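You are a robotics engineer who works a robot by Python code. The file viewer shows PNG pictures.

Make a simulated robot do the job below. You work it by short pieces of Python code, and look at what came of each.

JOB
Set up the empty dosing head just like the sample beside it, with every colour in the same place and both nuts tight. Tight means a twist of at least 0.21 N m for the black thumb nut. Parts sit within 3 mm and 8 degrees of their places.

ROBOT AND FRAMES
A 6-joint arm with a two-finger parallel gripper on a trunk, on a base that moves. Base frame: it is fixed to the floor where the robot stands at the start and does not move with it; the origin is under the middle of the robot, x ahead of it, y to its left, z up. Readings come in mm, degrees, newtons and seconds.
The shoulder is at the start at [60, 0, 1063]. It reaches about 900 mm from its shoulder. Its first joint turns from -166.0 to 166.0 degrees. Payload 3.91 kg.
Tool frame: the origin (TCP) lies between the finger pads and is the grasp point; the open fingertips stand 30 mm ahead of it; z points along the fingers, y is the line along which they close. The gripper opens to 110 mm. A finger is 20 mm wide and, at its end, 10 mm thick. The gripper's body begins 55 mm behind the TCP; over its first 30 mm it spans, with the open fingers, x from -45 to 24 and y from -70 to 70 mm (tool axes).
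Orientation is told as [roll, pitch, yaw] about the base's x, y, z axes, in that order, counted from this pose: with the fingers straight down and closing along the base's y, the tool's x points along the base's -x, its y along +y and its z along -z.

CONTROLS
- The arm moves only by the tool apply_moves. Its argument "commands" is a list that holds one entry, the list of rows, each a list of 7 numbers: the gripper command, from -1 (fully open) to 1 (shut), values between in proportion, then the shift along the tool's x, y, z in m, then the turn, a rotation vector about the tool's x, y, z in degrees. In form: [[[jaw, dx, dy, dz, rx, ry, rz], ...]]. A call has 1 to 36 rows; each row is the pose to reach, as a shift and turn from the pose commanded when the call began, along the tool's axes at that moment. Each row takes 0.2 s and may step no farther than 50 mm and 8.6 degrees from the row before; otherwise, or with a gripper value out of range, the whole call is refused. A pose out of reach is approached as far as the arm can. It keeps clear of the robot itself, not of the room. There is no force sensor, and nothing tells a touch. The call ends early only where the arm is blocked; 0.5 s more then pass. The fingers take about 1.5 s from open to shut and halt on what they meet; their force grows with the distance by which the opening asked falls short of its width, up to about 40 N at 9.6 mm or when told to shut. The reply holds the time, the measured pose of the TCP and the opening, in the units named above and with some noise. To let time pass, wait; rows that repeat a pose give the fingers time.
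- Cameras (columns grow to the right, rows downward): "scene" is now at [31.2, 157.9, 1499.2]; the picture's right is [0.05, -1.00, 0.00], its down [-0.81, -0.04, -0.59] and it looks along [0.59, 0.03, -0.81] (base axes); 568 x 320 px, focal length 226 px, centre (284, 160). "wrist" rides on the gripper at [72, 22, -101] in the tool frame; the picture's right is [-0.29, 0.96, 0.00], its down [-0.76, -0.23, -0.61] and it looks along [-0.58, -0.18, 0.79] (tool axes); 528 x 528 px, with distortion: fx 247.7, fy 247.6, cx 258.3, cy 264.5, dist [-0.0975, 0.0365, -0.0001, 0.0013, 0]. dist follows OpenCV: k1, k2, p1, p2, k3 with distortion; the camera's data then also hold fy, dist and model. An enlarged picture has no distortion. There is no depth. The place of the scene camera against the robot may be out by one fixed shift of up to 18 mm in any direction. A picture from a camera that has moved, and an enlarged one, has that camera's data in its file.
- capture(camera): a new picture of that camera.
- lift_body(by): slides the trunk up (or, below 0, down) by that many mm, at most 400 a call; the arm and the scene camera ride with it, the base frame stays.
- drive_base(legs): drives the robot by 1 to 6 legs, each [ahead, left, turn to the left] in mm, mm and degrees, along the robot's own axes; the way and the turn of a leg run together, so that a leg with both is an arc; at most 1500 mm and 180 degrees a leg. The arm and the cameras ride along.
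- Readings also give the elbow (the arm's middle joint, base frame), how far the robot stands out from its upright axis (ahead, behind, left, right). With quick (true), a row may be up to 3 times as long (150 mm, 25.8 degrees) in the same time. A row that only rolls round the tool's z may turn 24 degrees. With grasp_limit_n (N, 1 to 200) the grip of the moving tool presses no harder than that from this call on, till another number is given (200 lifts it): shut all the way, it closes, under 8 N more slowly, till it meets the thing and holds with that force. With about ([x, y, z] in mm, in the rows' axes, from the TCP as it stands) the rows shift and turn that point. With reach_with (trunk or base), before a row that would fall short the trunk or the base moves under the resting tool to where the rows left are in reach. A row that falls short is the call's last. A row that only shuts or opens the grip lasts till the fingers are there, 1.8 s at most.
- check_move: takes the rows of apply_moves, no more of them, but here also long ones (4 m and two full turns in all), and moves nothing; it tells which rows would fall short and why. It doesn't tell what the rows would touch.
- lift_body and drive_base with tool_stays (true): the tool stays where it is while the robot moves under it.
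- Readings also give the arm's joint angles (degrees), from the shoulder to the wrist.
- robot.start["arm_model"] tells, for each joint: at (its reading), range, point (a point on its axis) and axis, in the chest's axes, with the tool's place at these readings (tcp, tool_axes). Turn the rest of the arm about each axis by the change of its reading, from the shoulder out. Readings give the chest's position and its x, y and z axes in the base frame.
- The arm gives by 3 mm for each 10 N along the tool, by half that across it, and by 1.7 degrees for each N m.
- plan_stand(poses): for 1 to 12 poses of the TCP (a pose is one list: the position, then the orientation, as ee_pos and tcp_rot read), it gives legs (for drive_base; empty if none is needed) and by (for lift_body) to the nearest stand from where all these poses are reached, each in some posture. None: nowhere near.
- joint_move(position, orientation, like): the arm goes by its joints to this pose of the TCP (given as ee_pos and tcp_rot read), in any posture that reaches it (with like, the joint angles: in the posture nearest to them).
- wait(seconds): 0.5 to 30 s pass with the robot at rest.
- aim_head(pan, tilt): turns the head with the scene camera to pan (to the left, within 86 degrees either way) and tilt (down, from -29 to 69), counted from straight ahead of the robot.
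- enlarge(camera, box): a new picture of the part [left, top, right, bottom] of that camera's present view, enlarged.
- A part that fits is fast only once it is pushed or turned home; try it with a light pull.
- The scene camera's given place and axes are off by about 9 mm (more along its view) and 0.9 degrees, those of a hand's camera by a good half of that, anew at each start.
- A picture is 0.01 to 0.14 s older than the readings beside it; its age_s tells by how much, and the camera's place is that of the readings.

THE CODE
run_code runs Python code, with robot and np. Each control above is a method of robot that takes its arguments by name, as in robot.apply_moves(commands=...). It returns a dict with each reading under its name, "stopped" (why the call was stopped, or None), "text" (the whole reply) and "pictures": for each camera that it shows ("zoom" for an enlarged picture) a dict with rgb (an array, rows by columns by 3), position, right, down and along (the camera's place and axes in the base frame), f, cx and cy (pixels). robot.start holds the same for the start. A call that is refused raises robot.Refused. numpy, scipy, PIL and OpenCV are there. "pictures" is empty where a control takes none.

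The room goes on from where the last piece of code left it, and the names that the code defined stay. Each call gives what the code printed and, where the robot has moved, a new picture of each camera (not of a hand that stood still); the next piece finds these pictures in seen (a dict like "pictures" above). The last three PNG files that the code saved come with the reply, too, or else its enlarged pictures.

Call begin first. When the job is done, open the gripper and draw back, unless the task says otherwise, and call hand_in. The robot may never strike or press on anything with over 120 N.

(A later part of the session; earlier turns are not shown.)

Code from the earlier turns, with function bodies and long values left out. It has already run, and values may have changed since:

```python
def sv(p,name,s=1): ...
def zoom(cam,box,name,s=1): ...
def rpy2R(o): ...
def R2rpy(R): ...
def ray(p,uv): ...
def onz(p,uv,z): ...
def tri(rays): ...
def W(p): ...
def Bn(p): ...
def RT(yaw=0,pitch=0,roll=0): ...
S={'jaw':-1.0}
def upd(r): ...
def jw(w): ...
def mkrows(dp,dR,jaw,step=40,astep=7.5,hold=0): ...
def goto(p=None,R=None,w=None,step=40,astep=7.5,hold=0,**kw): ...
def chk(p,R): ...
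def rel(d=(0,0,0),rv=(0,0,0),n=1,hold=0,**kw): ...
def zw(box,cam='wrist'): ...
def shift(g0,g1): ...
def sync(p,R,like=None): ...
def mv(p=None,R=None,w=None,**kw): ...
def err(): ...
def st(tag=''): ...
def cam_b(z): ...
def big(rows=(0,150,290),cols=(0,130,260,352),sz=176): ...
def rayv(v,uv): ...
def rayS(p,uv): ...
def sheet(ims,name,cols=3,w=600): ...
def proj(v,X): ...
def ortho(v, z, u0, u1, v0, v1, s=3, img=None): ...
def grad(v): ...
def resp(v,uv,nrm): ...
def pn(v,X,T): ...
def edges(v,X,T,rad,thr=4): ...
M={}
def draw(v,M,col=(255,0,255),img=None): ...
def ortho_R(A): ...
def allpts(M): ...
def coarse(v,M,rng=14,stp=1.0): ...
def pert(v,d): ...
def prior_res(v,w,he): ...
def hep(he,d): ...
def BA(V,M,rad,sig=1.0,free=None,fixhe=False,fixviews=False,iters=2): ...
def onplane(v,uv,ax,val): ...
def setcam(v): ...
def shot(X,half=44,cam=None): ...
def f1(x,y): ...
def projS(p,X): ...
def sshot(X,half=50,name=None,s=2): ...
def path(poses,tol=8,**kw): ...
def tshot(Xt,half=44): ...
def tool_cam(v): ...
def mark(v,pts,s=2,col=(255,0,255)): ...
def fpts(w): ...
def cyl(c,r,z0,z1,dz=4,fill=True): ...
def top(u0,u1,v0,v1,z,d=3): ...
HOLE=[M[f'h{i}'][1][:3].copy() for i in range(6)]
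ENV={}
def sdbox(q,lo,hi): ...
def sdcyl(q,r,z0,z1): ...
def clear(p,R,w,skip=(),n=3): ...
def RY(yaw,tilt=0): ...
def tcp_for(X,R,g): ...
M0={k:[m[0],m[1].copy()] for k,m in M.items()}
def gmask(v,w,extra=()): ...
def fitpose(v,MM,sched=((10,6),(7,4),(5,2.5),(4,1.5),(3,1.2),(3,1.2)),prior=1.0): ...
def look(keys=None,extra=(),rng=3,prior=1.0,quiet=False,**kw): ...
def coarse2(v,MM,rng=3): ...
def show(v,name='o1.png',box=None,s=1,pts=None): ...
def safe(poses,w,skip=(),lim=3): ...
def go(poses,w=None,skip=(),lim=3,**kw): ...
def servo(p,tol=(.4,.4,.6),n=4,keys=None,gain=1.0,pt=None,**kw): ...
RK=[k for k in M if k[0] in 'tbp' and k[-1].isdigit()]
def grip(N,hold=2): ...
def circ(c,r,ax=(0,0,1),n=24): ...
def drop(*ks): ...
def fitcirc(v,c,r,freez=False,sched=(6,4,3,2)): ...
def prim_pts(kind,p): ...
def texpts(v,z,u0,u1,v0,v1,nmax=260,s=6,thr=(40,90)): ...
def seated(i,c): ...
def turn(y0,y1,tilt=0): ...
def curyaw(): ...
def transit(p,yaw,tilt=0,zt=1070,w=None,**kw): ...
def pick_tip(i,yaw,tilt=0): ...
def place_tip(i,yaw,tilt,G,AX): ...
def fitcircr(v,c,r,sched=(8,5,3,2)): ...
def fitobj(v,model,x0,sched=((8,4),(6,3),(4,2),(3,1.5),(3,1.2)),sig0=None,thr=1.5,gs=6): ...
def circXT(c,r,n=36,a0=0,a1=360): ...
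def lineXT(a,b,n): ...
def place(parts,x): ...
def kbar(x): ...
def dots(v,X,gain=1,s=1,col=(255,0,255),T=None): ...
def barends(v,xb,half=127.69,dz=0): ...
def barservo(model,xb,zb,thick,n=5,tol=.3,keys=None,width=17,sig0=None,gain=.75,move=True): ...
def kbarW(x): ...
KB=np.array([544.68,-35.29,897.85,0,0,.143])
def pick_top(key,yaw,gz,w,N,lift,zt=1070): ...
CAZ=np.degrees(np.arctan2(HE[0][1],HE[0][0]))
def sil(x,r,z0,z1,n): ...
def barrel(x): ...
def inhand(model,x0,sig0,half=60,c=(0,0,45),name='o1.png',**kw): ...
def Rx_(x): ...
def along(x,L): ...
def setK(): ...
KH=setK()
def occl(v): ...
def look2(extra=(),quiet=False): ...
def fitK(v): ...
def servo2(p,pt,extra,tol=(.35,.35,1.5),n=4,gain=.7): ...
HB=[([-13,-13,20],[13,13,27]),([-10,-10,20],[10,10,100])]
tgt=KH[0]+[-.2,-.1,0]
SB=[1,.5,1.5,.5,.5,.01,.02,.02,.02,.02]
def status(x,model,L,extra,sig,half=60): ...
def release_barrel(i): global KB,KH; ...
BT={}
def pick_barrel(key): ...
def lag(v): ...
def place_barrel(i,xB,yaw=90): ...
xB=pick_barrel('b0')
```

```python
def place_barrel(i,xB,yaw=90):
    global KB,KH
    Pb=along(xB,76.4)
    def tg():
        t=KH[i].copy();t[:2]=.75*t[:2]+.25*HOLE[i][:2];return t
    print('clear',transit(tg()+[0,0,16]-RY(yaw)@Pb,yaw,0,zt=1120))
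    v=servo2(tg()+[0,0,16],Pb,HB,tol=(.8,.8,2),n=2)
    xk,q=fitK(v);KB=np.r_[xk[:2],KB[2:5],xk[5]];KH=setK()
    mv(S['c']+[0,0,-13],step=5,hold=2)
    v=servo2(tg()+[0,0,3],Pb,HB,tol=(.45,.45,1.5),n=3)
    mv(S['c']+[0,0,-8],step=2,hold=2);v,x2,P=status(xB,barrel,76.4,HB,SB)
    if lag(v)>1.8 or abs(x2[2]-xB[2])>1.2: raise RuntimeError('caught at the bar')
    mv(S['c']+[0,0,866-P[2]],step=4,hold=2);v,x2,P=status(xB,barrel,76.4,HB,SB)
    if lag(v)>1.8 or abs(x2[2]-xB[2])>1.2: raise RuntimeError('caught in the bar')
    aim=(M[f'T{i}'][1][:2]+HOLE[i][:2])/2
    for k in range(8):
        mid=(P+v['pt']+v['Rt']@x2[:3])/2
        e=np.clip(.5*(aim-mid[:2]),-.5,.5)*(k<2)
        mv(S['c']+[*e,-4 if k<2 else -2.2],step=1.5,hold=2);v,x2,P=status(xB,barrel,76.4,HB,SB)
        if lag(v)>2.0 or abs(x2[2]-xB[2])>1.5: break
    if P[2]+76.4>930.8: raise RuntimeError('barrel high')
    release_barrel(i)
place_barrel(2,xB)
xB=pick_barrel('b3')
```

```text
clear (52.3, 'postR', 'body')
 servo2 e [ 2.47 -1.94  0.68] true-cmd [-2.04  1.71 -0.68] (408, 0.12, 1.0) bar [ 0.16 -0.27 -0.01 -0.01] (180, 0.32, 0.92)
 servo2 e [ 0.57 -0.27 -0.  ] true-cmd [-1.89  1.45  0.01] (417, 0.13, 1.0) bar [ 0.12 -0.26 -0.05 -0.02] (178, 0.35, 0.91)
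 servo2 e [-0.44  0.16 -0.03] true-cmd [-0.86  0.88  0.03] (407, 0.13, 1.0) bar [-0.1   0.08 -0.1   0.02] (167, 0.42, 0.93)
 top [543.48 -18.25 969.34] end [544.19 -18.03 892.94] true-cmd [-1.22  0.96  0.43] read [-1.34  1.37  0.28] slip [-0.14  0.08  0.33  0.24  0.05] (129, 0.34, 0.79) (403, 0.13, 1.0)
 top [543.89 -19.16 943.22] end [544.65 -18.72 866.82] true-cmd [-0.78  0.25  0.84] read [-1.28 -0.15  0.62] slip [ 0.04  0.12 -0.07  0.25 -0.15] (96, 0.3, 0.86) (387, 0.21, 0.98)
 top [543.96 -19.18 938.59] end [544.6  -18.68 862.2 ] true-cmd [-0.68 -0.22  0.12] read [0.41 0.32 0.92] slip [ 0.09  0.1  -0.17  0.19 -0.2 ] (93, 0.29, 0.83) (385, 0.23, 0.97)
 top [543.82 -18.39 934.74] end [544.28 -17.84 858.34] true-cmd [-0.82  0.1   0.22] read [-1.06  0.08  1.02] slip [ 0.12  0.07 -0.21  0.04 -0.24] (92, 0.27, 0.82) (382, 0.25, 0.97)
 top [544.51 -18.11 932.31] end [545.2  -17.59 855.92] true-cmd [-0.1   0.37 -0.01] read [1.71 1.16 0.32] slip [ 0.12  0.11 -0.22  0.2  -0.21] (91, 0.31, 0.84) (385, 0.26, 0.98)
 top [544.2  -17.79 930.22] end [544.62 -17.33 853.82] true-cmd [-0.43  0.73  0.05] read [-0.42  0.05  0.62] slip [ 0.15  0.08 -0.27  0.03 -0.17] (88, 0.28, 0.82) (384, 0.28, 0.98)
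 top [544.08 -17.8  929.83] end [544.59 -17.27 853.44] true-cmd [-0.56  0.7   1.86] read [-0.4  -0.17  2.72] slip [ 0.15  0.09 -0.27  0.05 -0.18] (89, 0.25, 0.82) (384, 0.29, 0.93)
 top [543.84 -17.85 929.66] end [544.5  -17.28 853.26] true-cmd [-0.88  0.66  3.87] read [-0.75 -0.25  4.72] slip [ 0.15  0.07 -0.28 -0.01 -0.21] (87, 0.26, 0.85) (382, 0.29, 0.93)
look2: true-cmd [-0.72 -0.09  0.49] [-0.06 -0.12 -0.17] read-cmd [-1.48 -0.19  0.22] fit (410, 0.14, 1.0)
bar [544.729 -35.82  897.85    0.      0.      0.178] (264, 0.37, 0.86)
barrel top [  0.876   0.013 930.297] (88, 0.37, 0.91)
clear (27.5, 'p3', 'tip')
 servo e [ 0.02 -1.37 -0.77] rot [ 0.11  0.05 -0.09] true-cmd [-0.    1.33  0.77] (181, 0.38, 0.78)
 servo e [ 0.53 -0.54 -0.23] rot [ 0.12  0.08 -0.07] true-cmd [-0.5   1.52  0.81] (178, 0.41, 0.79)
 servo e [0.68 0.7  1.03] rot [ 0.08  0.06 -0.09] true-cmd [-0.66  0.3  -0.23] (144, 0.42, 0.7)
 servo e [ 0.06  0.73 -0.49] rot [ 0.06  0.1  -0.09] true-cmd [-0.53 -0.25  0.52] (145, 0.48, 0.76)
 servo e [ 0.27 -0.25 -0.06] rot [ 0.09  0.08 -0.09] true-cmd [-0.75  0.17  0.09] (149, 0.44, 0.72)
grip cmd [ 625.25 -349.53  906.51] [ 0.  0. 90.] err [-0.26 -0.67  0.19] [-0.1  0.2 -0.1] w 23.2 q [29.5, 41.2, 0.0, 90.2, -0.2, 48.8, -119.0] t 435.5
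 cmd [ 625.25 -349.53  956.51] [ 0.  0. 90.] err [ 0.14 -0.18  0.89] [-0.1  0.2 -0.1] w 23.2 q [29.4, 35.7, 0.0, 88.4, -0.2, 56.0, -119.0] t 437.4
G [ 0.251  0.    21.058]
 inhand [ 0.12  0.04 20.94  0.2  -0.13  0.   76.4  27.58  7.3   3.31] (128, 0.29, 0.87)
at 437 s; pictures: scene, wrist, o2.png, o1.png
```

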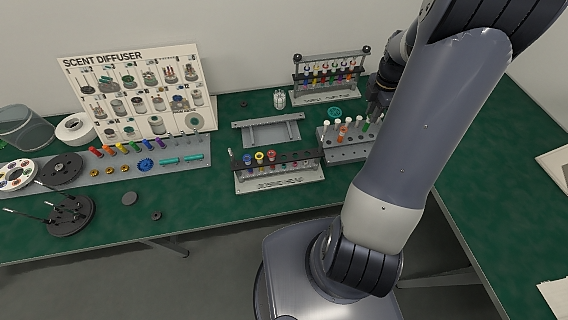

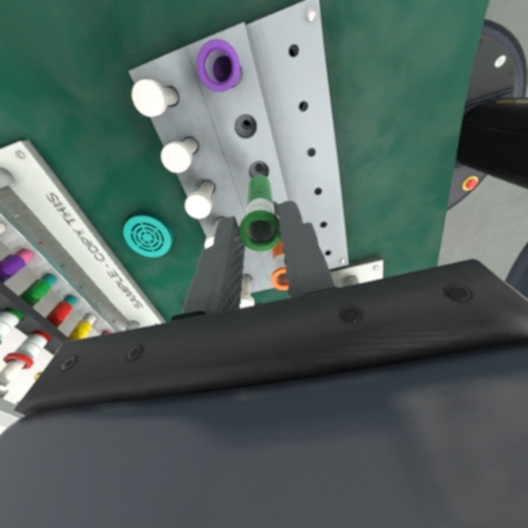

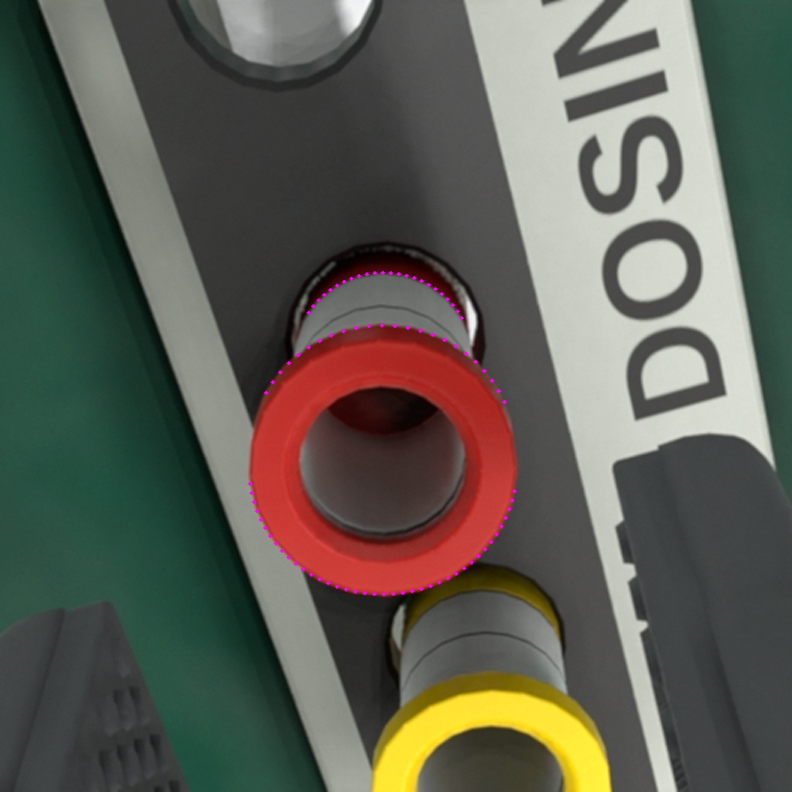

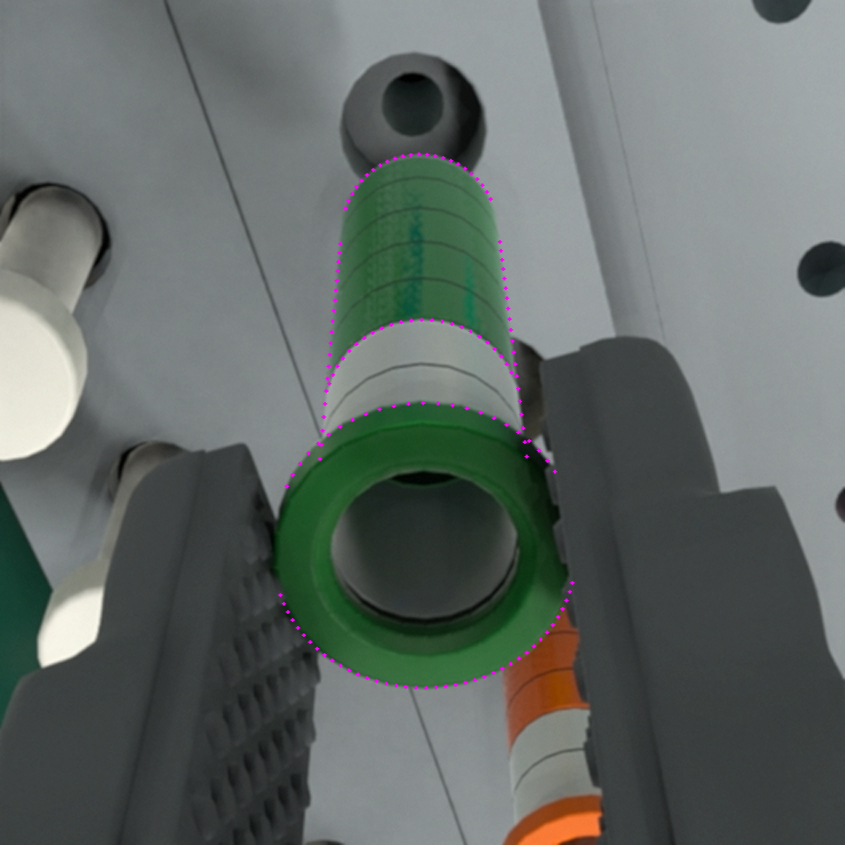

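```python
place_barrel(3,xB)
xB=pick_barrel('b5')
```

```text
clear (53.8, 'B2', 'tip')
 servo2 e [-0.74  0.24 -0.54] true-cmd [ 0.68 -0.38  0.54] (410, 0.17, 0.98) bar [-0.31  0.22 -0.06 -0.01] (160, 0.42, 0.87)
 servo2 e [-0.28 -0.21 -0.79] true-cmd [0.06 0.19 0.79] (404, 0.15, 0.98) bar [ 0.01 -0.06 -0.06  0.01] (151, 0.42, 0.91)
 top [543.53 -53.79 970.87] end [543.61 -53.34 894.48] true-cmd [-0.8   0.29  1.13] read [-0.94 -0.61  1.51] slip [ 0.25  0.02 -0.5  -0.12 -0.11] (128, 0.44, 0.8) (389, 0.13, 0.98)
 top [544.66 -53.83 940.66] end [545.23 -53.51 864.26] true-cmd [ 0.46  0.27 -0.7 ] read [ 1.11  0.54 -0.11] slip [ 0.27  0.14 -0.58  0.29 -0.03] (96, 0.36, 0.89) (332, 0.19, 0.99)
 top [544.42 -53.48 937.87] end [544.88 -53.08 861.48] true-cmd [0.63 0.45 0.52] read [ 0.28 -0.54  0.89] slip [ 0.28  0.09 -0.58  0.13 -0.06] (94, 0.32, 0.88) (329, 0.2, 0.98)
 top [543.02 -53.76 934.23] end [543.29 -53.3  857.83] true-cmd [-0.46  0.28  0.69] read [-0.36  1.13  0.89] slip [ 0.38  0.07 -0.77 -0.   -0.12] (88, 0.27, 0.88) (326, 0.19, 0.98)
 top [543.48 -53.63 931.85] end [543.67 -53.14 855.45] true-cmd [0.   0.45 0.43] read [ 0.62 -0.21  0.99] slip [ 0.42  0.07 -0.85 -0.03 -0.14] (87, 0.27, 0.85) (324, 0.2, 0.98)
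 top [543.34 -53.01 930.26] end [543.56 -52.55 853.86] true-cmd [-0.16  1.1   0.95] read [-0.38 -0.04  1.09] slip [ 0.46  0.07 -0.94 -0.07 -0.1 ] (87, 0.28, 0.85) (324, 0.21, 0.99)
 top [543.38 -52.85 929.75] end [543.49 -52.36 853.35] true-cmd [-0.11  1.23  2.63] read [-0.1  -0.15  3.19] slip [ 0.45  0.08 -0.94 -0.17 -0.06] (79, 0.27, 0.87) (324, 0.24, 0.97)
look2: true-cmd [-0.13  0.83 -0.24] [ 0.12  0.   -0.1 ] read-cmd [ 0.74  0.92 -0.51] fit (378, 0.13, 0.98)
bar [543.781 -35.083 897.85    0.      0.      0.137] (253, 0.44, 0.84)
barrel top [ -0.84    0.448 930.232] (88, 0.37, 0.94)
clear (27.8, 'p5', 'tip')
 servo e [ 1.51 -1.18 -0.8 ] rot [ 0.07  0.07 -0.  ] true-cmd [-1.49  1.16  0.8 ] (67, 0.38, 0.73)
 servo e [-0.37 -0.19 -0.16] rot [ 0.07  0.05 -0.01] true-cmd [-0.74  1.05  0.76] (59, 0.35, 0.71)
 servo e [-0.22  0.36  0.87] rot [0.01 0.03 0.  ] true-cmd [-0.9   0.52 -0.11] (37, 0.62, 0.57)
grip cmd [ 626.05 -430.29  906.13] [ 0.  0. 90.] err [-0.25 -2.75 -0.53] [ 0.2  0.2 -0.1] w 22.9 q [37.7, 46.4, 0.0, 80.3, 0.0, 53.5, -127.4] t 462.7
 cmd [ 626.05 -430.29  956.13] [ 0.  0. 90.] err [-0.88  1.77 -0.53] [ 0.2  0.2 -0.1] w 22.9 q [37.6, 41.3, 0.0, 78.7, 0.0, 60.2, -127.2] t 464.8
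G [-0.364  0.    20.13 ]
 inhand [-0.33  0.05 20.13  0.34 -0.05  0.   76.4  27.58  7.3   3.31] (121, 0.27, 0.84)
at 465 s; pictures: scene, wrist, o2.png, o1.png
```

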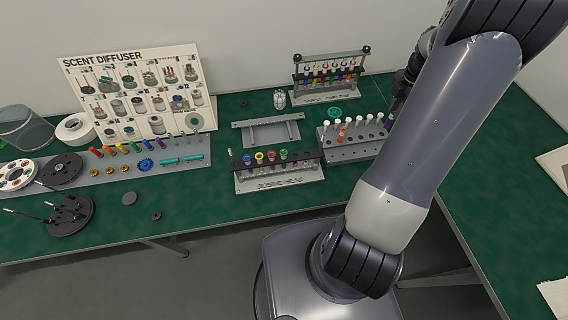

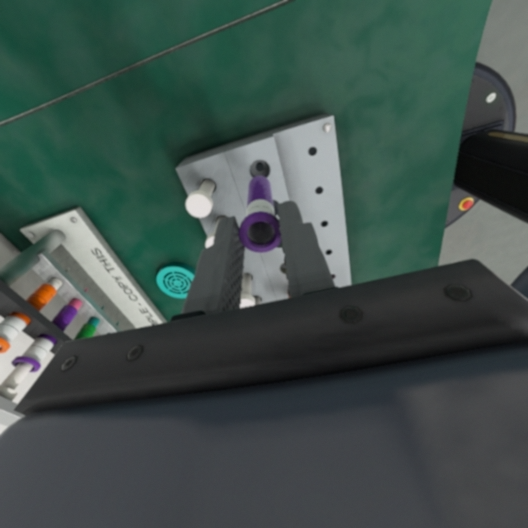

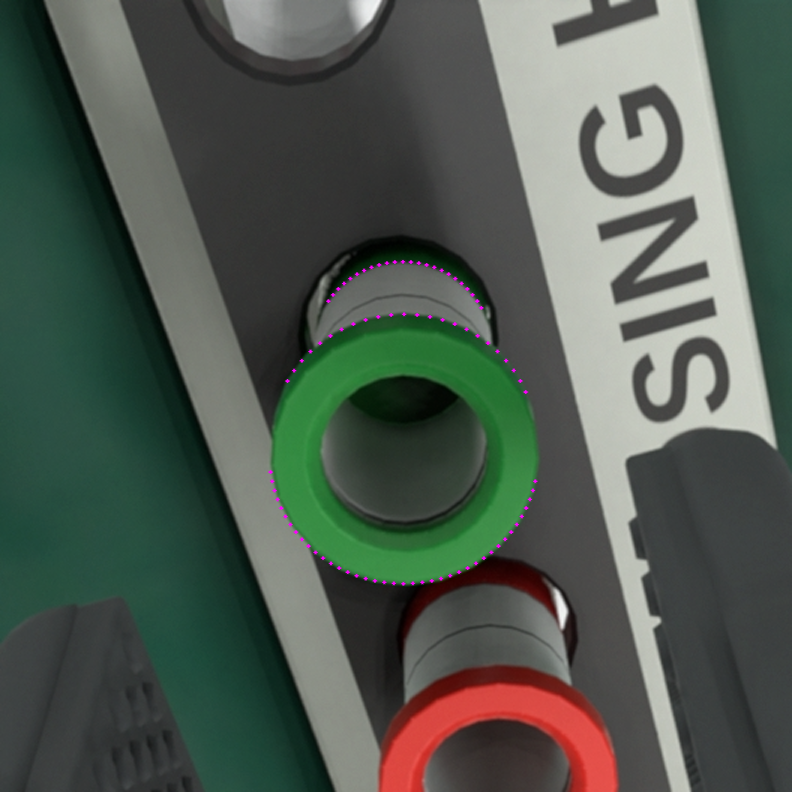

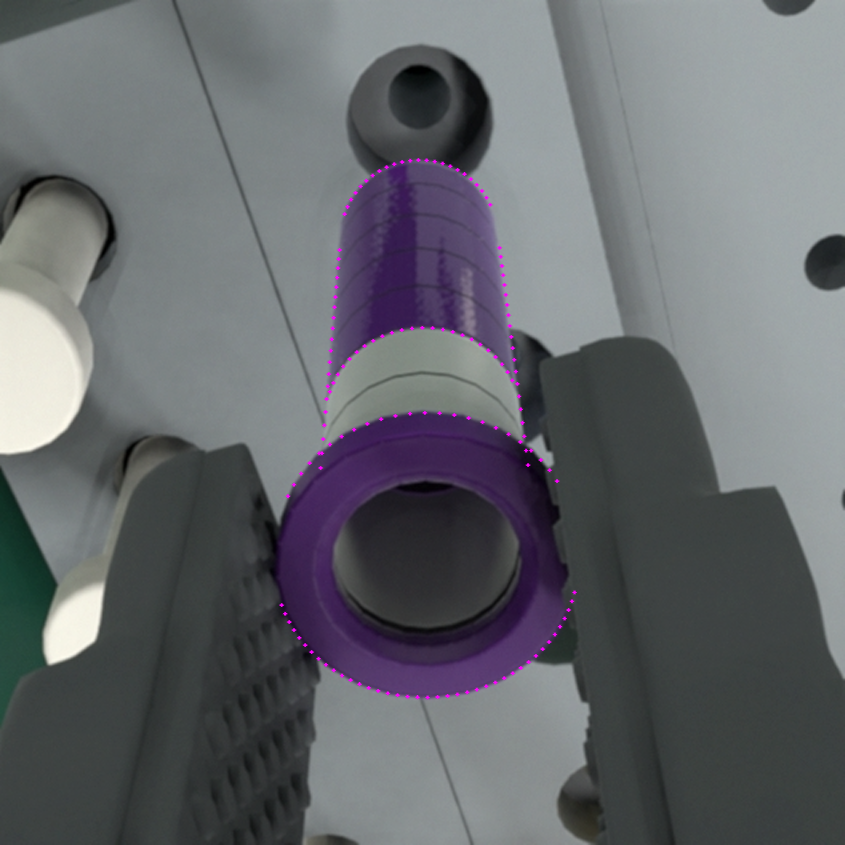

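```python
place_barrel(4,xB)
xB=pick_barrel('b1')
```

```text
clear (52.9, 'B3', 'tip')
 servo2 e [-0.75 -1.36  0.91] true-cmd [ 0.84  1.12 -0.91] (384, 0.17, 0.96) bar [-0.29  0.09 -0.03  0.06] (116, 0.5, 0.78)
 servo2 e [0.12 0.07 0.61] true-cmd [ 0.5   0.68 -0.62] (380, 0.18, 0.97) bar [-0.29  0.1  -0.02  0.05] (109, 0.45, 0.83)
 servo2 e [ 0.26 -0.34  0.31] true-cmd [ 0.22  1.13 -0.31] (359, 0.16, 0.96) bar [ 0.01 -0.06 -0.03  0.02] (95, 0.45, 0.84)
 top [542.86 -89.54 969.7 ] end [543.3  -88.82 893.3 ] true-cmd [-0.07  0.63  0.12] read [-0.86  0.24  0.62] slip [ 0.14  0.06 -0.32  0.07 -0.38] (119, 0.39, 0.82) (333, 0.16, 0.97)
 top [543.35 -90.12 942.78] end [543.82 -89.4  866.38] true-cmd [0.42 0.15 0.31] read [ 0.21 -0.59  0.22] slip [ 0.24  0.08 -0.51  0.04 -0.39] (89, 0.37, 0.87) (264, 0.22, 0.98)
 top [543.54 -89.67 938.86] end [544.28 -88.95 862.47] true-cmd [0.37 0.47 0.36] read [0.17 0.46 0.02] slip [ 0.25  0.12 -0.55  0.23 -0.37] (91, 0.42, 0.84) (259, 0.23, 0.98)
 top [543.29 -89.99 934.66] end [543.61 -89.17 858.27] true-cmd [-0.05  0.3   0.07] read [ 0.64 -0.75 -0.38] slip [ 0.31  0.06 -0.64 -0.05 -0.45] (80, 0.29, 0.95) (252, 0.2, 0.98)
 top [543.82 -90.11 932.25] end [544.3  -89.34 855.85] true-cmd [ 0.5   0.21 -0.22] read [ 1.53 -0.66  0.22] slip [ 0.35  0.08 -0.72  0.06 -0.43] (80, 0.27, 0.9) (252, 0.21, 0.99)
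 top [543.81 -89.82 930.19] end [544.54 -89.1  853.8 ] true-cmd [ 0.52  0.51 -0.12] read [-0.01  1.21 -1.18] slip [ 0.35  0.11 -0.76  0.24 -0.38] (84, 0.28, 0.86) (251, 0.23, 0.99)
 top [543.72 -89.94 929.7 ] end [544.25 -89.06 853.3 ] true-cmd [0.39 0.4  1.54] read [0.17 0.82 0.82] slip [ 0.38  0.09 -0.81  0.04 -0.46] (79, 0.23, 0.86) (251, 0.27, 0.98)
 top [543.48 -89.68 929.59] end [544.41 -89.04 853.19] true-cmd [0.11 0.66 3.65] read [-0.27  1.09  2.92] slip [ 0.37  0.1  -0.79  0.15 -0.29] (83, 0.28, 0.84) (250, 0.28, 0.96)
look2: true-cmd [0.25 0.12 0.27] [ 0.12  0.02 -0.1 ] read-cmd [ 0.61 -0.53 -0.78] fit (311, 0.16, 0.97)
bar [543.65  -35.349 897.85    0.      0.      0.154] (194, 0.43, 0.79)
barrel top [ -0.06    0.151 930.159] (87, 0.43, 0.93)
clear (27.7, 'p1', 'tip')
 servo e [ 0.89  0.6  -0.76] rot [ 0.15  0.1  -0.14] true-cmd [-0.85 -0.65  0.76] (192, 0.33, 0.86)
 servo e [-0.08 -0.8  -0.33] rot [ 0.18  0.09 -0.14] true-cmd [-0.55  0.29  0.9 ] (195, 0.3, 0.87)
 servo e [-0.06 -0.13  0.58] rot [ 0.18  0.09 -0.14] true-cmd [-0.57  0.22 -0.02] (194, 0.3, 0.85)
 servo e [-0.02 -0.67 -0.22] rot [ 0.19  0.11 -0.15] true-cmd [-0.61  0.76  0.21] (156, 0.29, 0.83)
grip cmd [ 625.19 -269.87  906.84] [ 0.  0. 90.] err [-1.03 -0.37 -1.24] [ 0.1 -0.  -0.1] w 23.2 q [20.0, 37.6, 0.0, 97.1, 0.2, 45.2, -109.8] t 491.5
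 cmd [ 625.19 -269.87  956.84] [ 0.  0. 90.] err [-0.29 -1.51 -0.24] [ 0.1 -0.  -0.1] w 23.2 q [20.0, 31.7, 0.0, 95.4, 0.2, 52.7, -109.8] t 493.4
G [ 0.671  0.    21.223]
 inhand [ 0.63  0.08 20.69 -0.11 -0.24 -0.   76.4  27.59  7.3   3.31] (120, 0.41, 0.88)
at 493 s; pictures: scene, wrist, o2.png, o1.png
```

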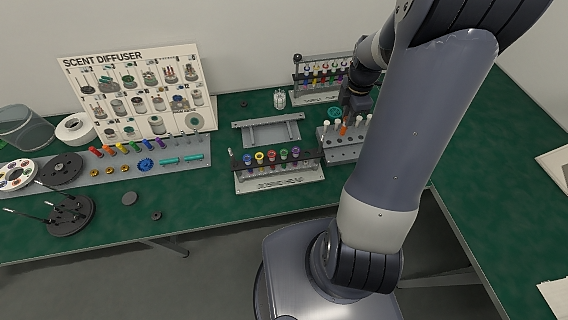

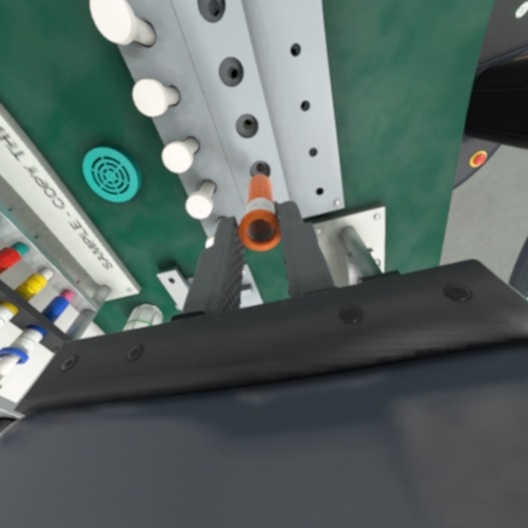

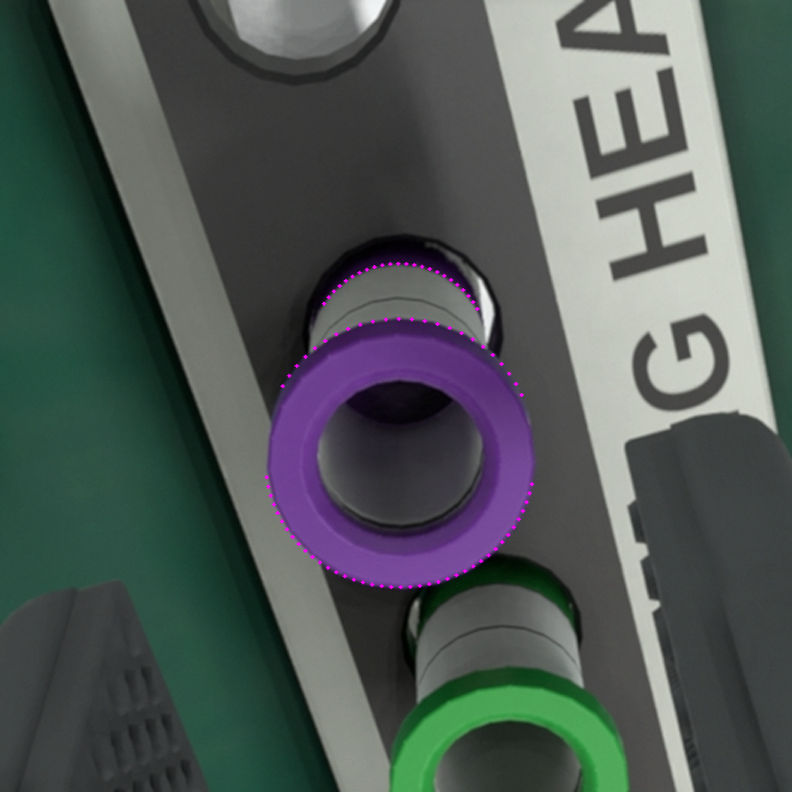

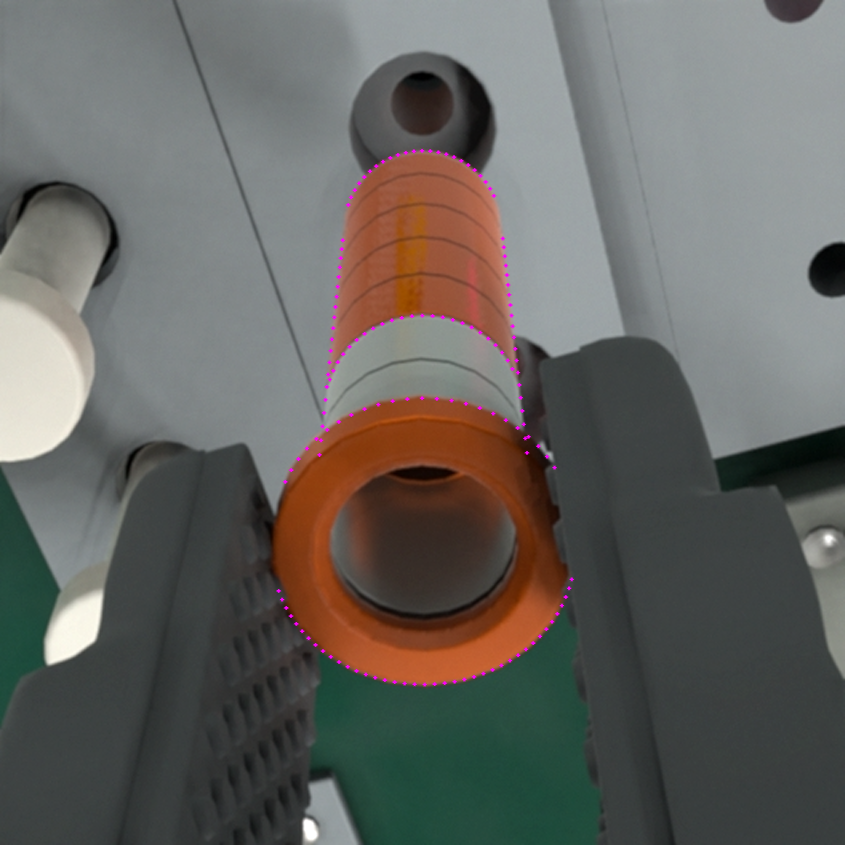

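```python
place_barrel(5,xB,72)
transit([585,-40,1060],0,0,zt=1060,w=110)
vB=look2();sv(vB['img'],'o1.png')
```

```text
clear (22.3, 'postR', 'tip')
 servo2 e [ 2.07 -1.4   0.67] true-cmd [-2.08  1.18 -0.67] (412, 0.22, 0.97) bar [-0.3   0.24  0.01 -0.02] (41, 0.25, 0.71)
 servo2 e [-0.13  0.02  0.57] true-cmd [-1.37  0.78 -0.57] (425, 0.21, 0.97) bar [-0.31  0.21  0.01 -0.01] (44, 0.23, 0.66)
 servo2 e [-1.4   0.67  0.43] true-cmd [-0.45  0.31 -0.43] (413, 0.21, 0.99) bar [-0.06 -0.55  0.01 -0.01] (39, 0.29, 0.72)
 servo2 e [-0.62  0.07 -0.24] true-cmd [-0.26  0.46  0.24] (409, 0.21, 0.99) bar [-0.14  0.39  0.02 -0.01] (34, 0.26, 0.68)
 servo2 e [0.   0.05 0.49] true-cmd [-0.43  0.48 -0.49] (404, 0.22, 0.99) bar [-0.16 -0.17  0.01 -0.  ] (33, 0.2, 0.76)
 top [ 543.26 -125.3   969.17] end [ 543.36 -124.62  892.78] true-cmd [-0.78  0.94 -0.51] read [-0.58  0.45 -0.53] slip [ 0.25  0.   -0.44 -0.01 -0.15] (121, 0.24, 0.88) (400, 0.2, 0.99)
 top [ 543.86 -126.27  942.87] end [ 543.86 -125.55  866.47] true-cmd [-0.15  0.05 -0.19] read [-0.04 -0.93 -0.36] slip [ 0.33  0.01 -0.59 -0.11 -0.18] (94, 0.25, 0.82) (369, 0.22, 0.98)
 top [ 544.26 -125.6   939.34] end [ 544.25 -124.82  862.94] true-cmd [-0.03  0.2   0.32] read [-0.88  0.4   0.44] slip [ 0.31 -0.   -0.55 -0.17 -0.2 ] (98, 0.26, 0.86) (370, 0.22, 0.99)
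 top [ 544.33 -125.18  935.14] end [ 544.41 -124.5   858.74] true-cmd [0.02 0.45 0.11] read [0.08 0.07 0.34] slip [ 0.31  0.03 -0.56 -0.06 -0.15] (96, 0.24, 0.83) (365, 0.22, 0.98)
 top [ 544.23 -125.44  932.95] end [ 544.57 -124.9   856.55] true-cmd [-0.05  0.18  0.13] read [-0.66 -0.18 -0.36] slip [ 0.3   0.05 -0.55  0.14 -0.11] (90, 0.28, 0.86) (361, 0.21, 0.98)
 top [ 544.91 -125.6   930.72] end [ 545.13 -124.95  854.33] true-cmd [0.63 0.05 0.04] read [ 1.43 -0.87  0.34] slip [ 0.33  0.06 -0.61  0.02 -0.15] (84, 0.23, 0.87) (366, 0.2, 0.98)
 top [ 545.12 -125.47  930.08] end [ 545.22 -124.8   853.69] true-cmd [0.83 0.16 1.61] read [0.38 0.59 0.84] slip [ 0.33  0.05 -0.61 -0.04 -0.09] (83, 0.24, 0.86) (367, 0.23, 0.99)
 top [ 544.98 -125.13  929.94] end [ 545.44 -124.91  853.54] true-cmd [0.66 0.53 3.64] read [0.19 1.2  2.94] slip [ 0.33  0.07 -0.63  0.15  0.1 ] (82, 0.27, 0.89) (369, 0.18, 0.98)
look2: true-cmd [-0.28  0.49  0.42] [ 0.09 -0.24  0.01] read-cmd [-0.99 -0.49  0.64] fit (333, 0.23, 0.97)
bar [543.97  -34.943 897.85    0.      0.      0.159] (103, 1.12, 0.46)
barrel top [  0.771   0.141 930.473] (88, 0.24, 0.98)
look2: true-cmd [ 1.02  0.01 -0.37] [-0.16  0.07 -0.08] read-cmd [ 1.5   0.79 -0.4 ] fit (617, 0.16, 0.94)
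at 517 s; pictures: scene, wrist, o2.png, o1.png
```

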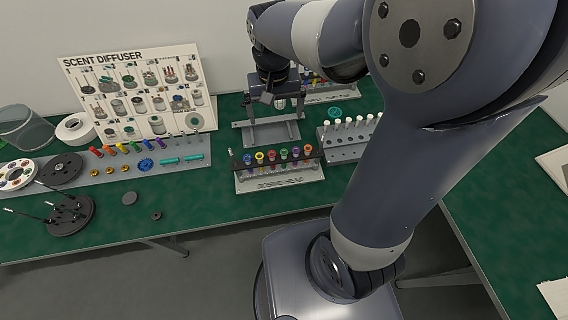

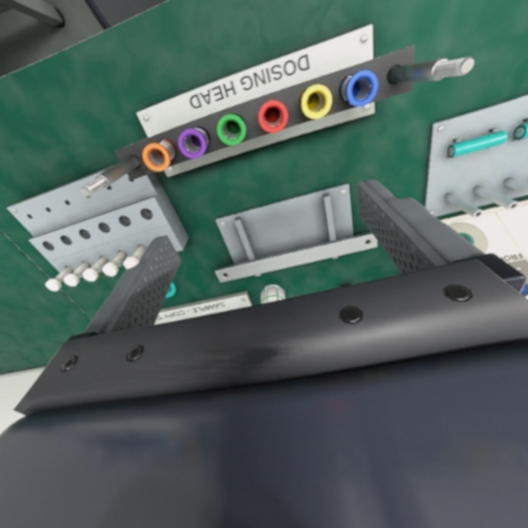

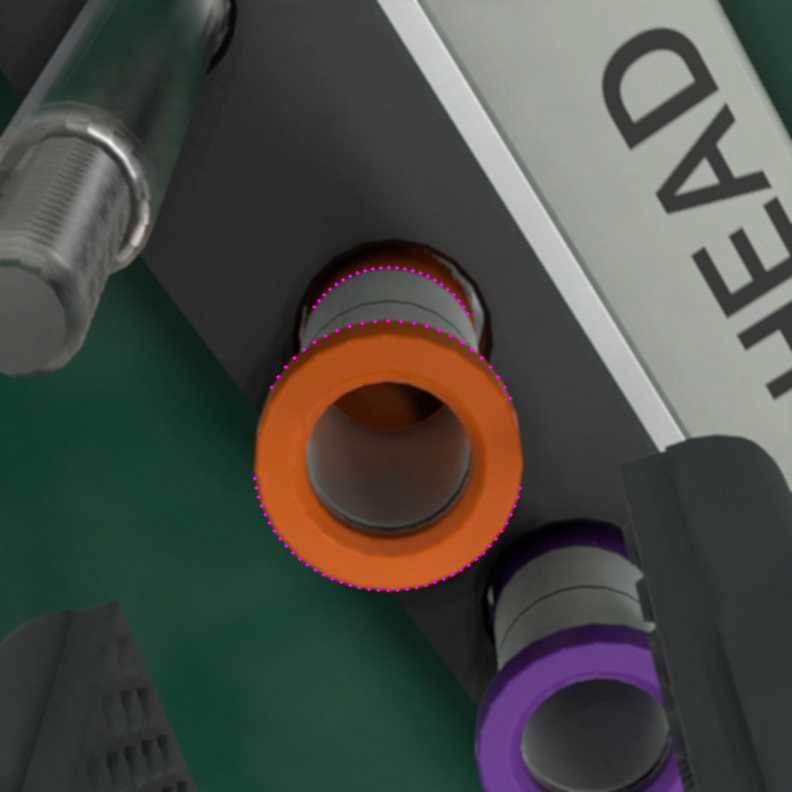

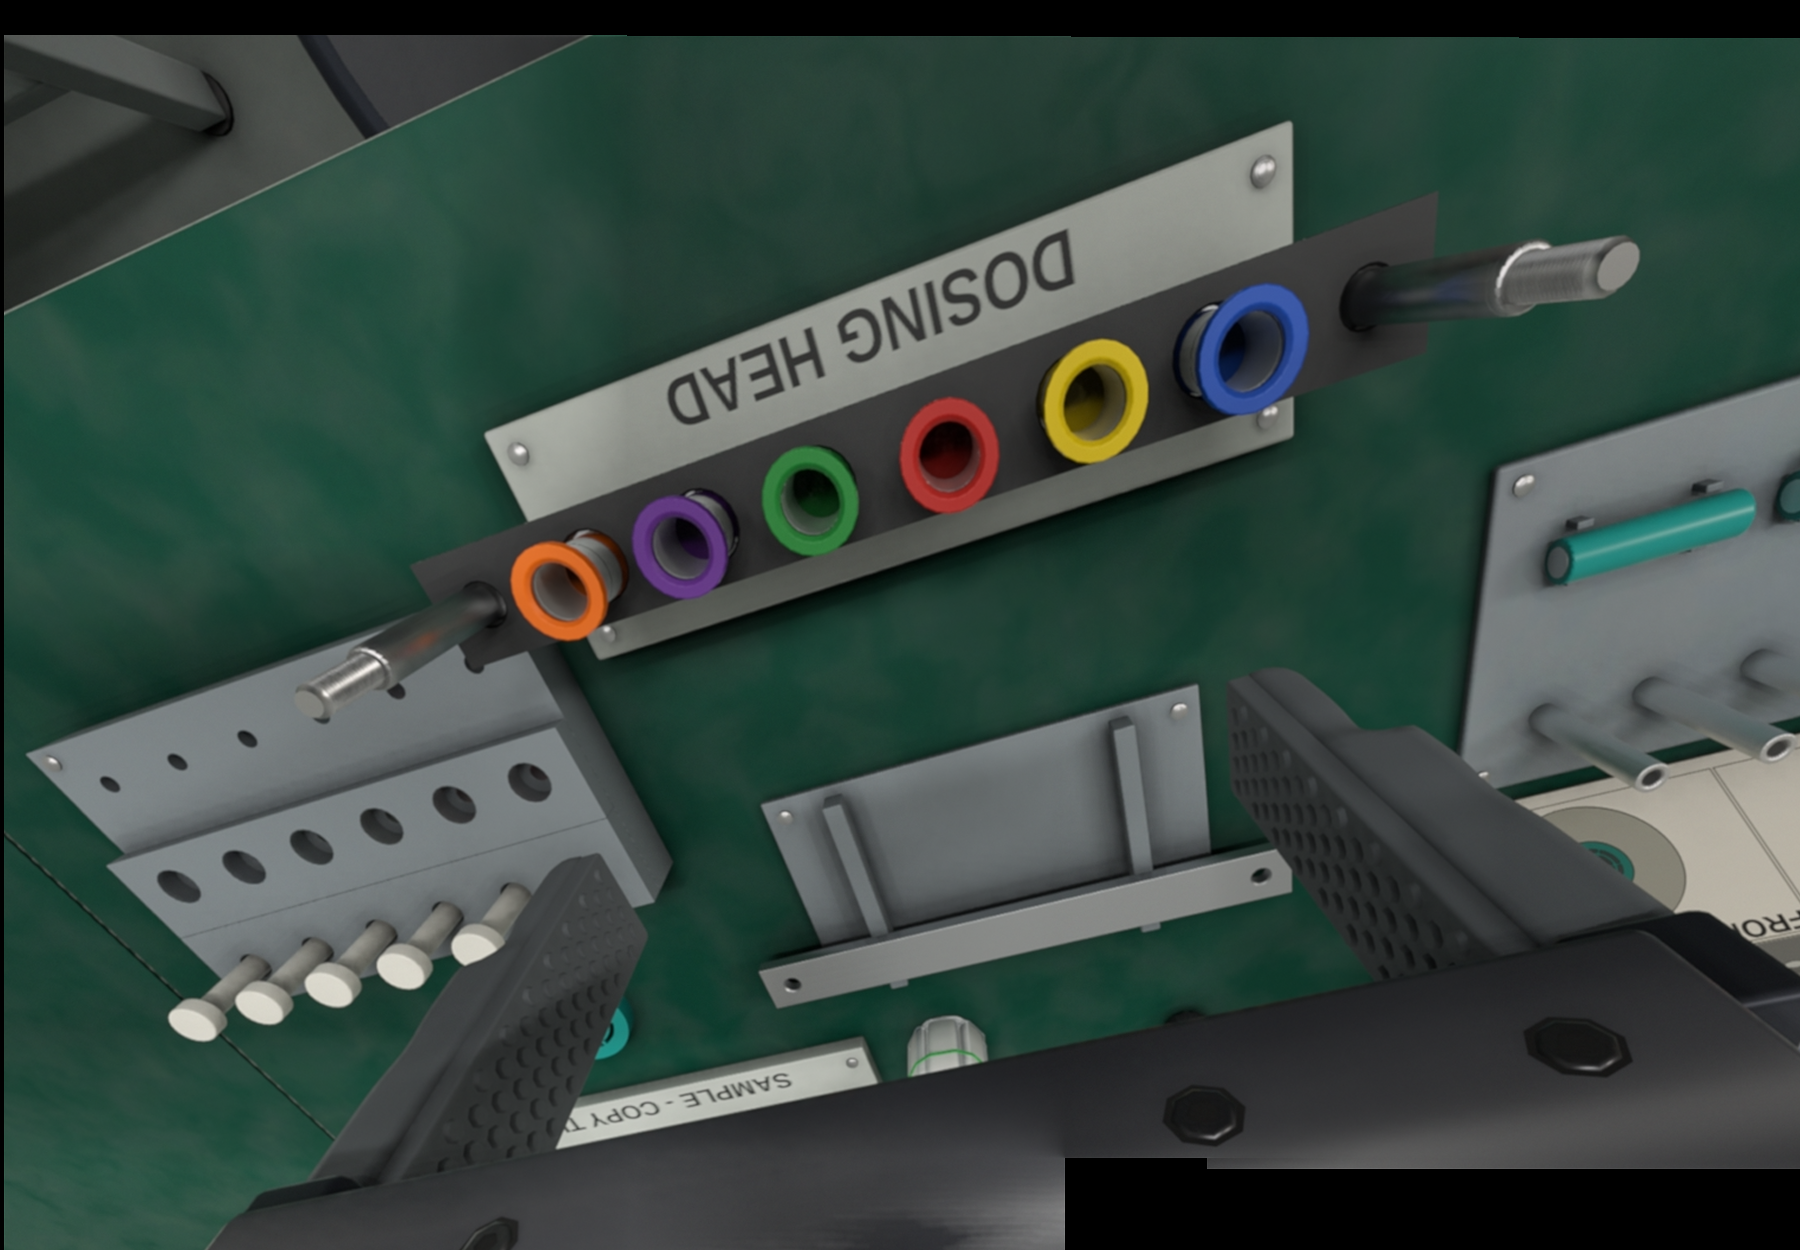

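```python
def flange(v,i,x0=None,arc=(0,360)):
    c=BT[i] if x0 is None else x0;az=np.degrees(np.arctan2(*(v['C']-c)[1::-1]))
    def mod(x): return place([circXT([0,0,0],11.95,40,az+95,az+265),circXT([0,0,-3.3],11.95,24,az-65,az+65)],np.r_[x,0,0,0])
    x,q=fitobj(dict(v,mask=v['mask0']),mod,[*c[:2],930.2],sig0=[2,2,.1]);return x,q
for i in range(6):
    x,q=flange(vB,i);print(i,(x-np.r_[HOLE[i][:2],0]).round(2),q,(BT[i]-x).round(2));BT[i]=x
xk,q=fitK(vB);print(xk,q)
for i in range(6):
    p=fitcircr(vB,np.r_[M0[f'b{i}'][1][:2],820.],9.5,sched=(4,3,2));print(p-np.r_[M0[f'b{i}'][1][:2],0,0]);M[f'rb{i}']=['c',np.r_[M0[f'b{i}'][1][:2],820.,9.5]];RK.append(f'rb{i}')
M['rh5']=['c',np.r_[M0['ti5'][1][:2],808.,4.1]];RK.append('rh5')
ENV['rackup']=top(604,699,-456,-204,820)
G=pick_top('p0',90,20.5,34,25,45)
h=tool_cam(tshot([0,0,45],60));sv(mark(h,np.vstack([circ(G,10.5),circ(G+[0,0,8],10.5),circ(G+[0,0,60],6.5)]),1.6),'o1.png')
z=sshot(S['c']+[0,0,-60],30,'o2.png')
```

```text
0 [ -0.29  -0.39 930.2 ] (64, 0.2, 0.94) [ 0.35  0.16 -0.  ]
1 [ -0.73   0.08 930.19] (64, 0.25, 0.84) [ 0.01 -0.03 -0.01]
2 [  0.08   0.31 930.2 ] (64, 0.16, 1.0) [ 0.8 -0.3  0.1]
3 [ -0.31   0.45 930.19] (64, 0.18, 0.81) [-0.53 -0.    0.04]
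4 [  0.06   0.31 930.19] (64, 0.21, 0.94) [-0.12 -0.16 -0.03]
5 [  0.6    0.35 930.2 ] (64, 0.15, 0.91) [ 0.17 -0.21  0.27]
[544.101 -35.257 897.852   0.001   0.001   0.281] (276, 0.38, 0.74)
[ -0.105   0.044 820.      9.439]
[ -0.086   0.161 820.      9.418]
[ -0.075   0.288 820.      9.415]
[ -0.091   0.396 820.      9.42 ]
[ -0.089   0.512 820.      9.41 ]
[ -0.01    0.557 820.      9.394]
clear (52.2, 'p1', 'tip')
 servo e [-0.49 -1.56  0.24] rot [ 0.17 -0.01 -0.16] true-cmd [ 0.49  1.5  -0.24] (229, 0.57, 0.68)
 servo e [ 0.36 -0.24 -0.62] rot [ 0.17  0.02 -0.16] true-cmd [0.02 1.35 0.62] (232, 0.52, 0.7)
 servo e [ 0.43  1.25 -0.04] rot [ 0.13 -0.01 -0.15] true-cmd [-0.06 -0.12  0.67] (225, 0.6, 0.64)
 servo e [-0.16 -0.14 -0.01] rot [ 0.13 -0.02 -0.17] true-cmd [0.21 0.33 0.63] (219, 0.59, 0.62)
grip cmd [ 676.24 -229.81  887.5 ] [ 0.  0. 90.] err [-0.55  0.05  0.6 ] [-0.1 -0.3 -0.1] w 19.2 q [12.9, 43.8, 0.0, 89.8, -0.1, 46.2, -102.4] t 525.9
 cmd [ 676.24 -229.81  932.5 ] [ 0.  0. 90.] err [-0.54 -1.34  0.1 ] [-0.  -0.3 -0.1] w 19.2 q [13.0, 38.8, 0.0, 88.6, 0.0, 52.4, -102.6] t 527.6
G [ 0.142  0.    20.511]
at 528 s; pictures: scene, wrist, o1.png, o2.png
```

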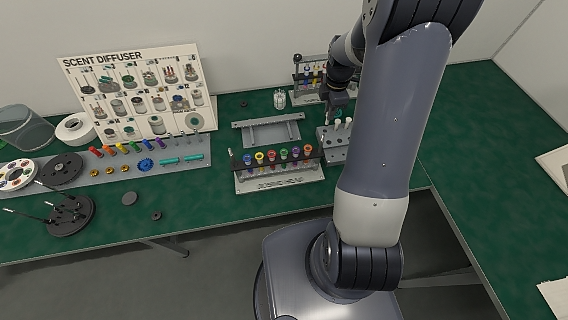

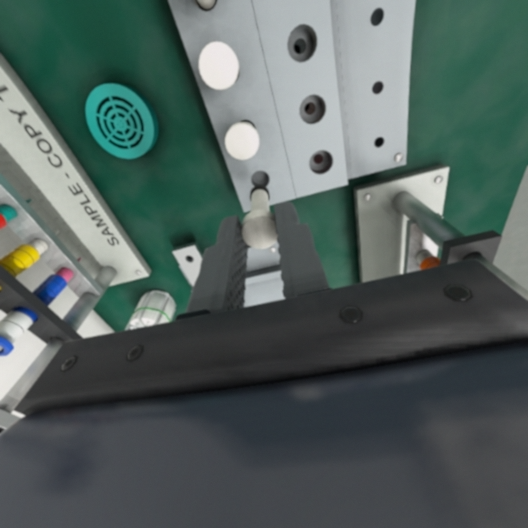

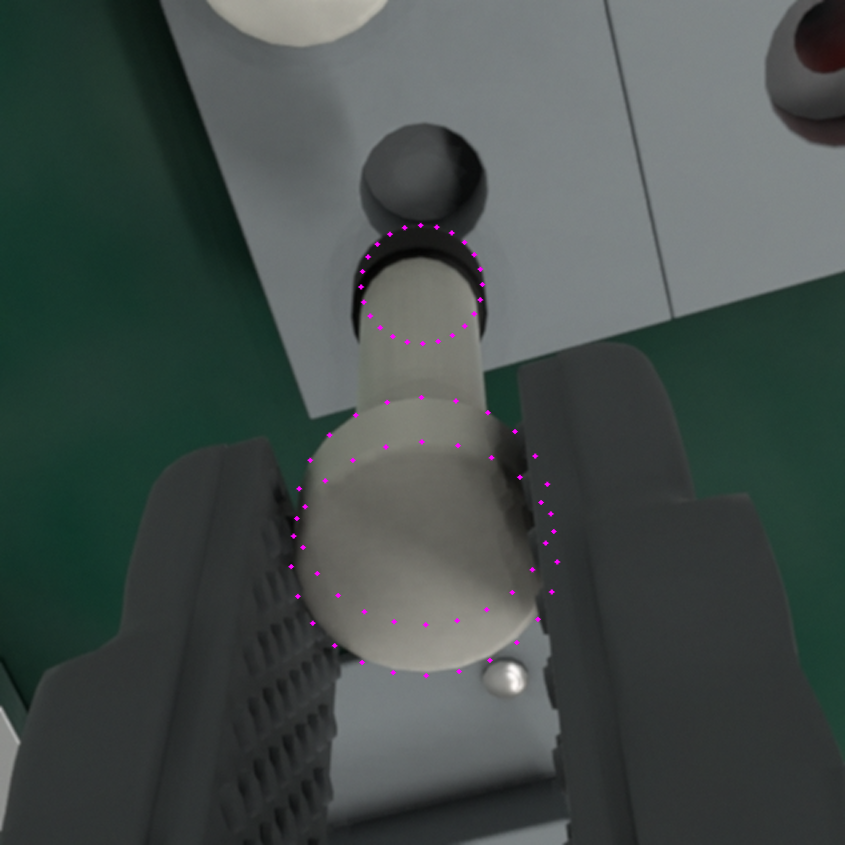

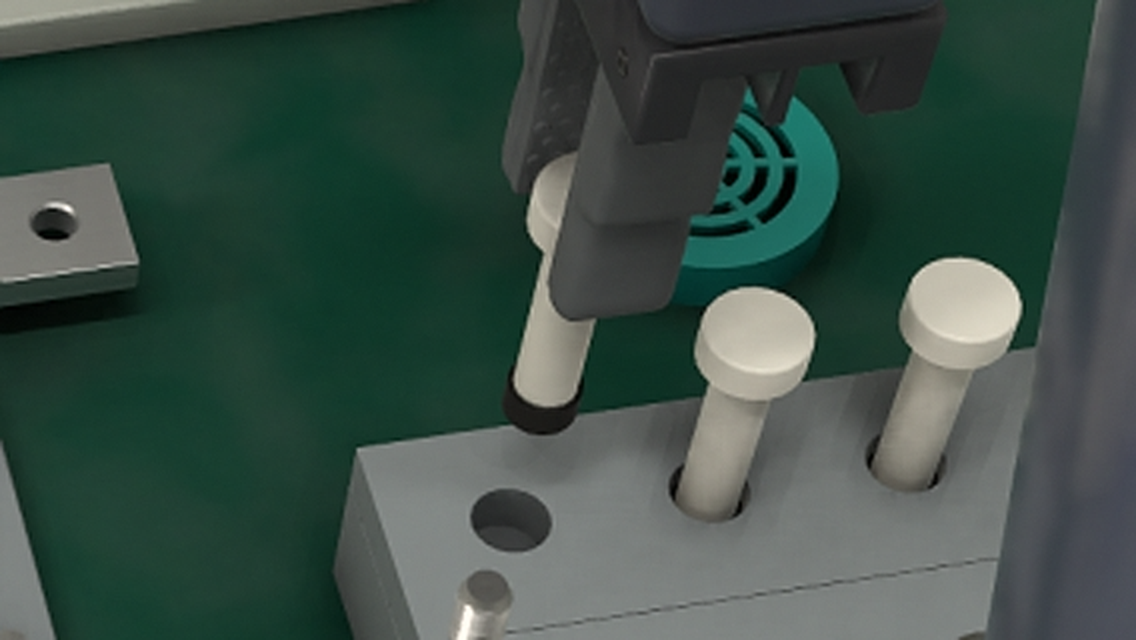

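```python
def plunger(x):
    # top centre(3), rot(3), seal end z, seal r, shaft end z, shaft r, head thickness
    ps=[circXT([0,0,0],10.42,40,CAZ+100,CAZ+260),circXT([0,0,x[10]],10.42,24,CAZ-65,CAZ+65),circXT([0,0,x[8]],x[9],20,CAZ-70,CAZ+70),circXT([0,0,x[6]],x[7],24,CAZ-75,CAZ+75)]+sil(x,x[9],26,50,14)
    return place(ps,x)
xP,h=inhand(plunger,[G[0],0,G[2],0,0,0,59,6.7,52,5.8,8],[1,.5,.3,.3,.12,.01,2,.5,3,.5,1])
```

```text
inhand [ 0.42  0.05 20.57  0.3   0.01  0.   57.9   6.89 51.14  6.02  7.38] (108, 0.2, 0.91)
at 528 s; pictures: o1.png
```

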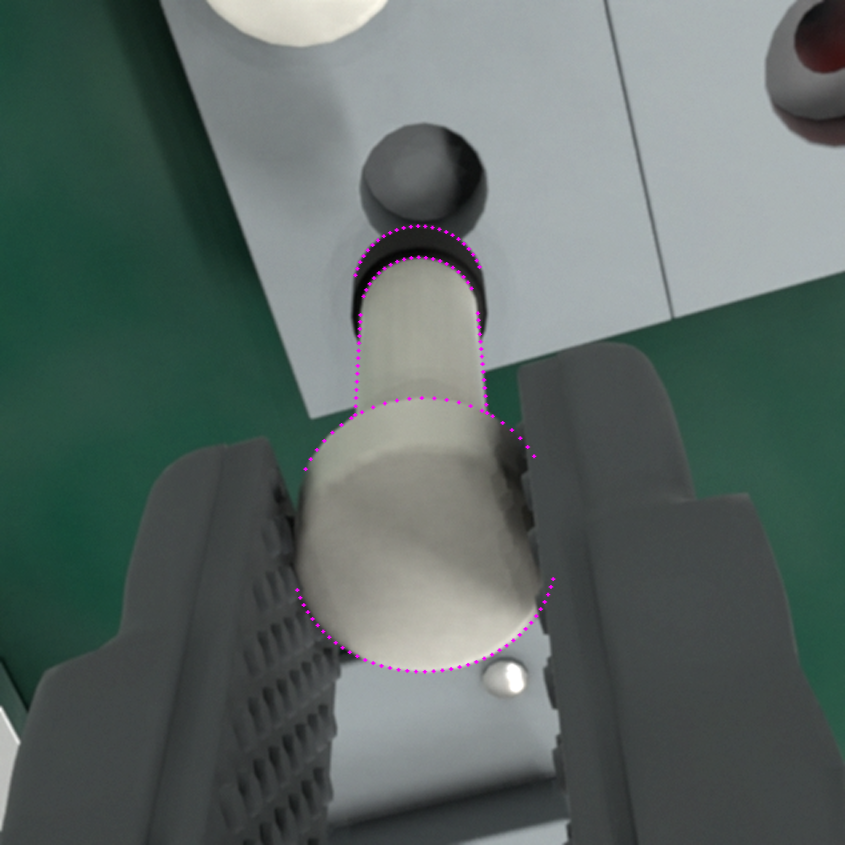

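```python
HP=[([-11.5,-11.5,19],[11.5,11.5,30]),([-7.5,-7.5,20],[7.5,7.5,82])]
SP=[1,.5,1.0,.5,.5,.01,.02,.02,.02,.02,.02]
def approach_plunger(i,xP,yaw=90):
    Pb=along(xP,58)
    print('clear',transit(BT[i]+[0,0,30]-RY(yaw)@Pb,yaw,0,zt=1095))
    v=look2(HP);x,q=flange(v,i);print(' flange',(x-BT[i]).round(2),q)
    if q[0]>20 and q[2]>.7 and np.abs(x-BT[i]).max()<1: BT[i]=x
    e=BT[i]+[0,0,4]-(v['pt']+v['Rt']@Pb)
    mv(S['c']+e*[.8,.8,1],step=7,hold=2)
    v=servo2(BT[i]+[0,0,4],Pb,HP,tol=(.45,.45,1.5),n=4)
    mv(S['c']+[0,0,-9],step=2,hold=2);v,x2,P=status(xP,plunger,58,HP,SP)
    return v,x2,P
v,x2,P=approach_plunger(0,xP)
h=tool_cam(tshot([0,0,45],60));sv(h['img'],'o1.png',1.6)
```

```text
clear (33.4, 'postL', 'tip')
look2: true-cmd [ 0.51  1.15 -0.76] [ 0.11 -0.11 -0.18] read-cmd [ 0.81  1.65 -1.67] fit (335, 0.17, 0.97)
 flange [0.59 0.01 0.  ] (39, 0.18, 1.0)
 servo2 e [ 0.86  0.97 -0.62] true-cmd [-0.34  0.04 -0.14] (321, 0.17, 0.98) bar [ 0.64 -0.24  0.03  0.12] (139, 0.47, 0.75)
 servo2 e [-0.52  0.14 -0.72] true-cmd [ 0.37  0.18 -0.04] (320, 0.17, 0.99) bar [ 0.59 -0.28  0.    0.11] (138, 0.47, 0.72)
 servo2 e [-0.46  0.13 -0.7 ] true-cmd [ 0.66  0.19 -0.06] (319, 0.17, 0.98) bar [ 0.56 -0.29  0.01  0.11] (138, 0.46, 0.78)
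 servo2 e [ 0.35  0.12 -1.23] true-cmd [0.18 0.21 0.47] (320, 0.15, 0.99) bar [ 0.57 -0.28  0.    0.12] (145, 0.52, 0.75)
 top [543.48  53.17 984.25] end [543.96  53.19 926.25] true-cmd [ 0.3  -0.32  0.16] read [-0.27  0.76  0.37] slip [ 0.04  0.03 -0.13  0.02 -0.03] (107, 0.16, 0.92) (318, 0.15, 0.99)
at 538 s; pictures: scene, wrist, o1.png
```

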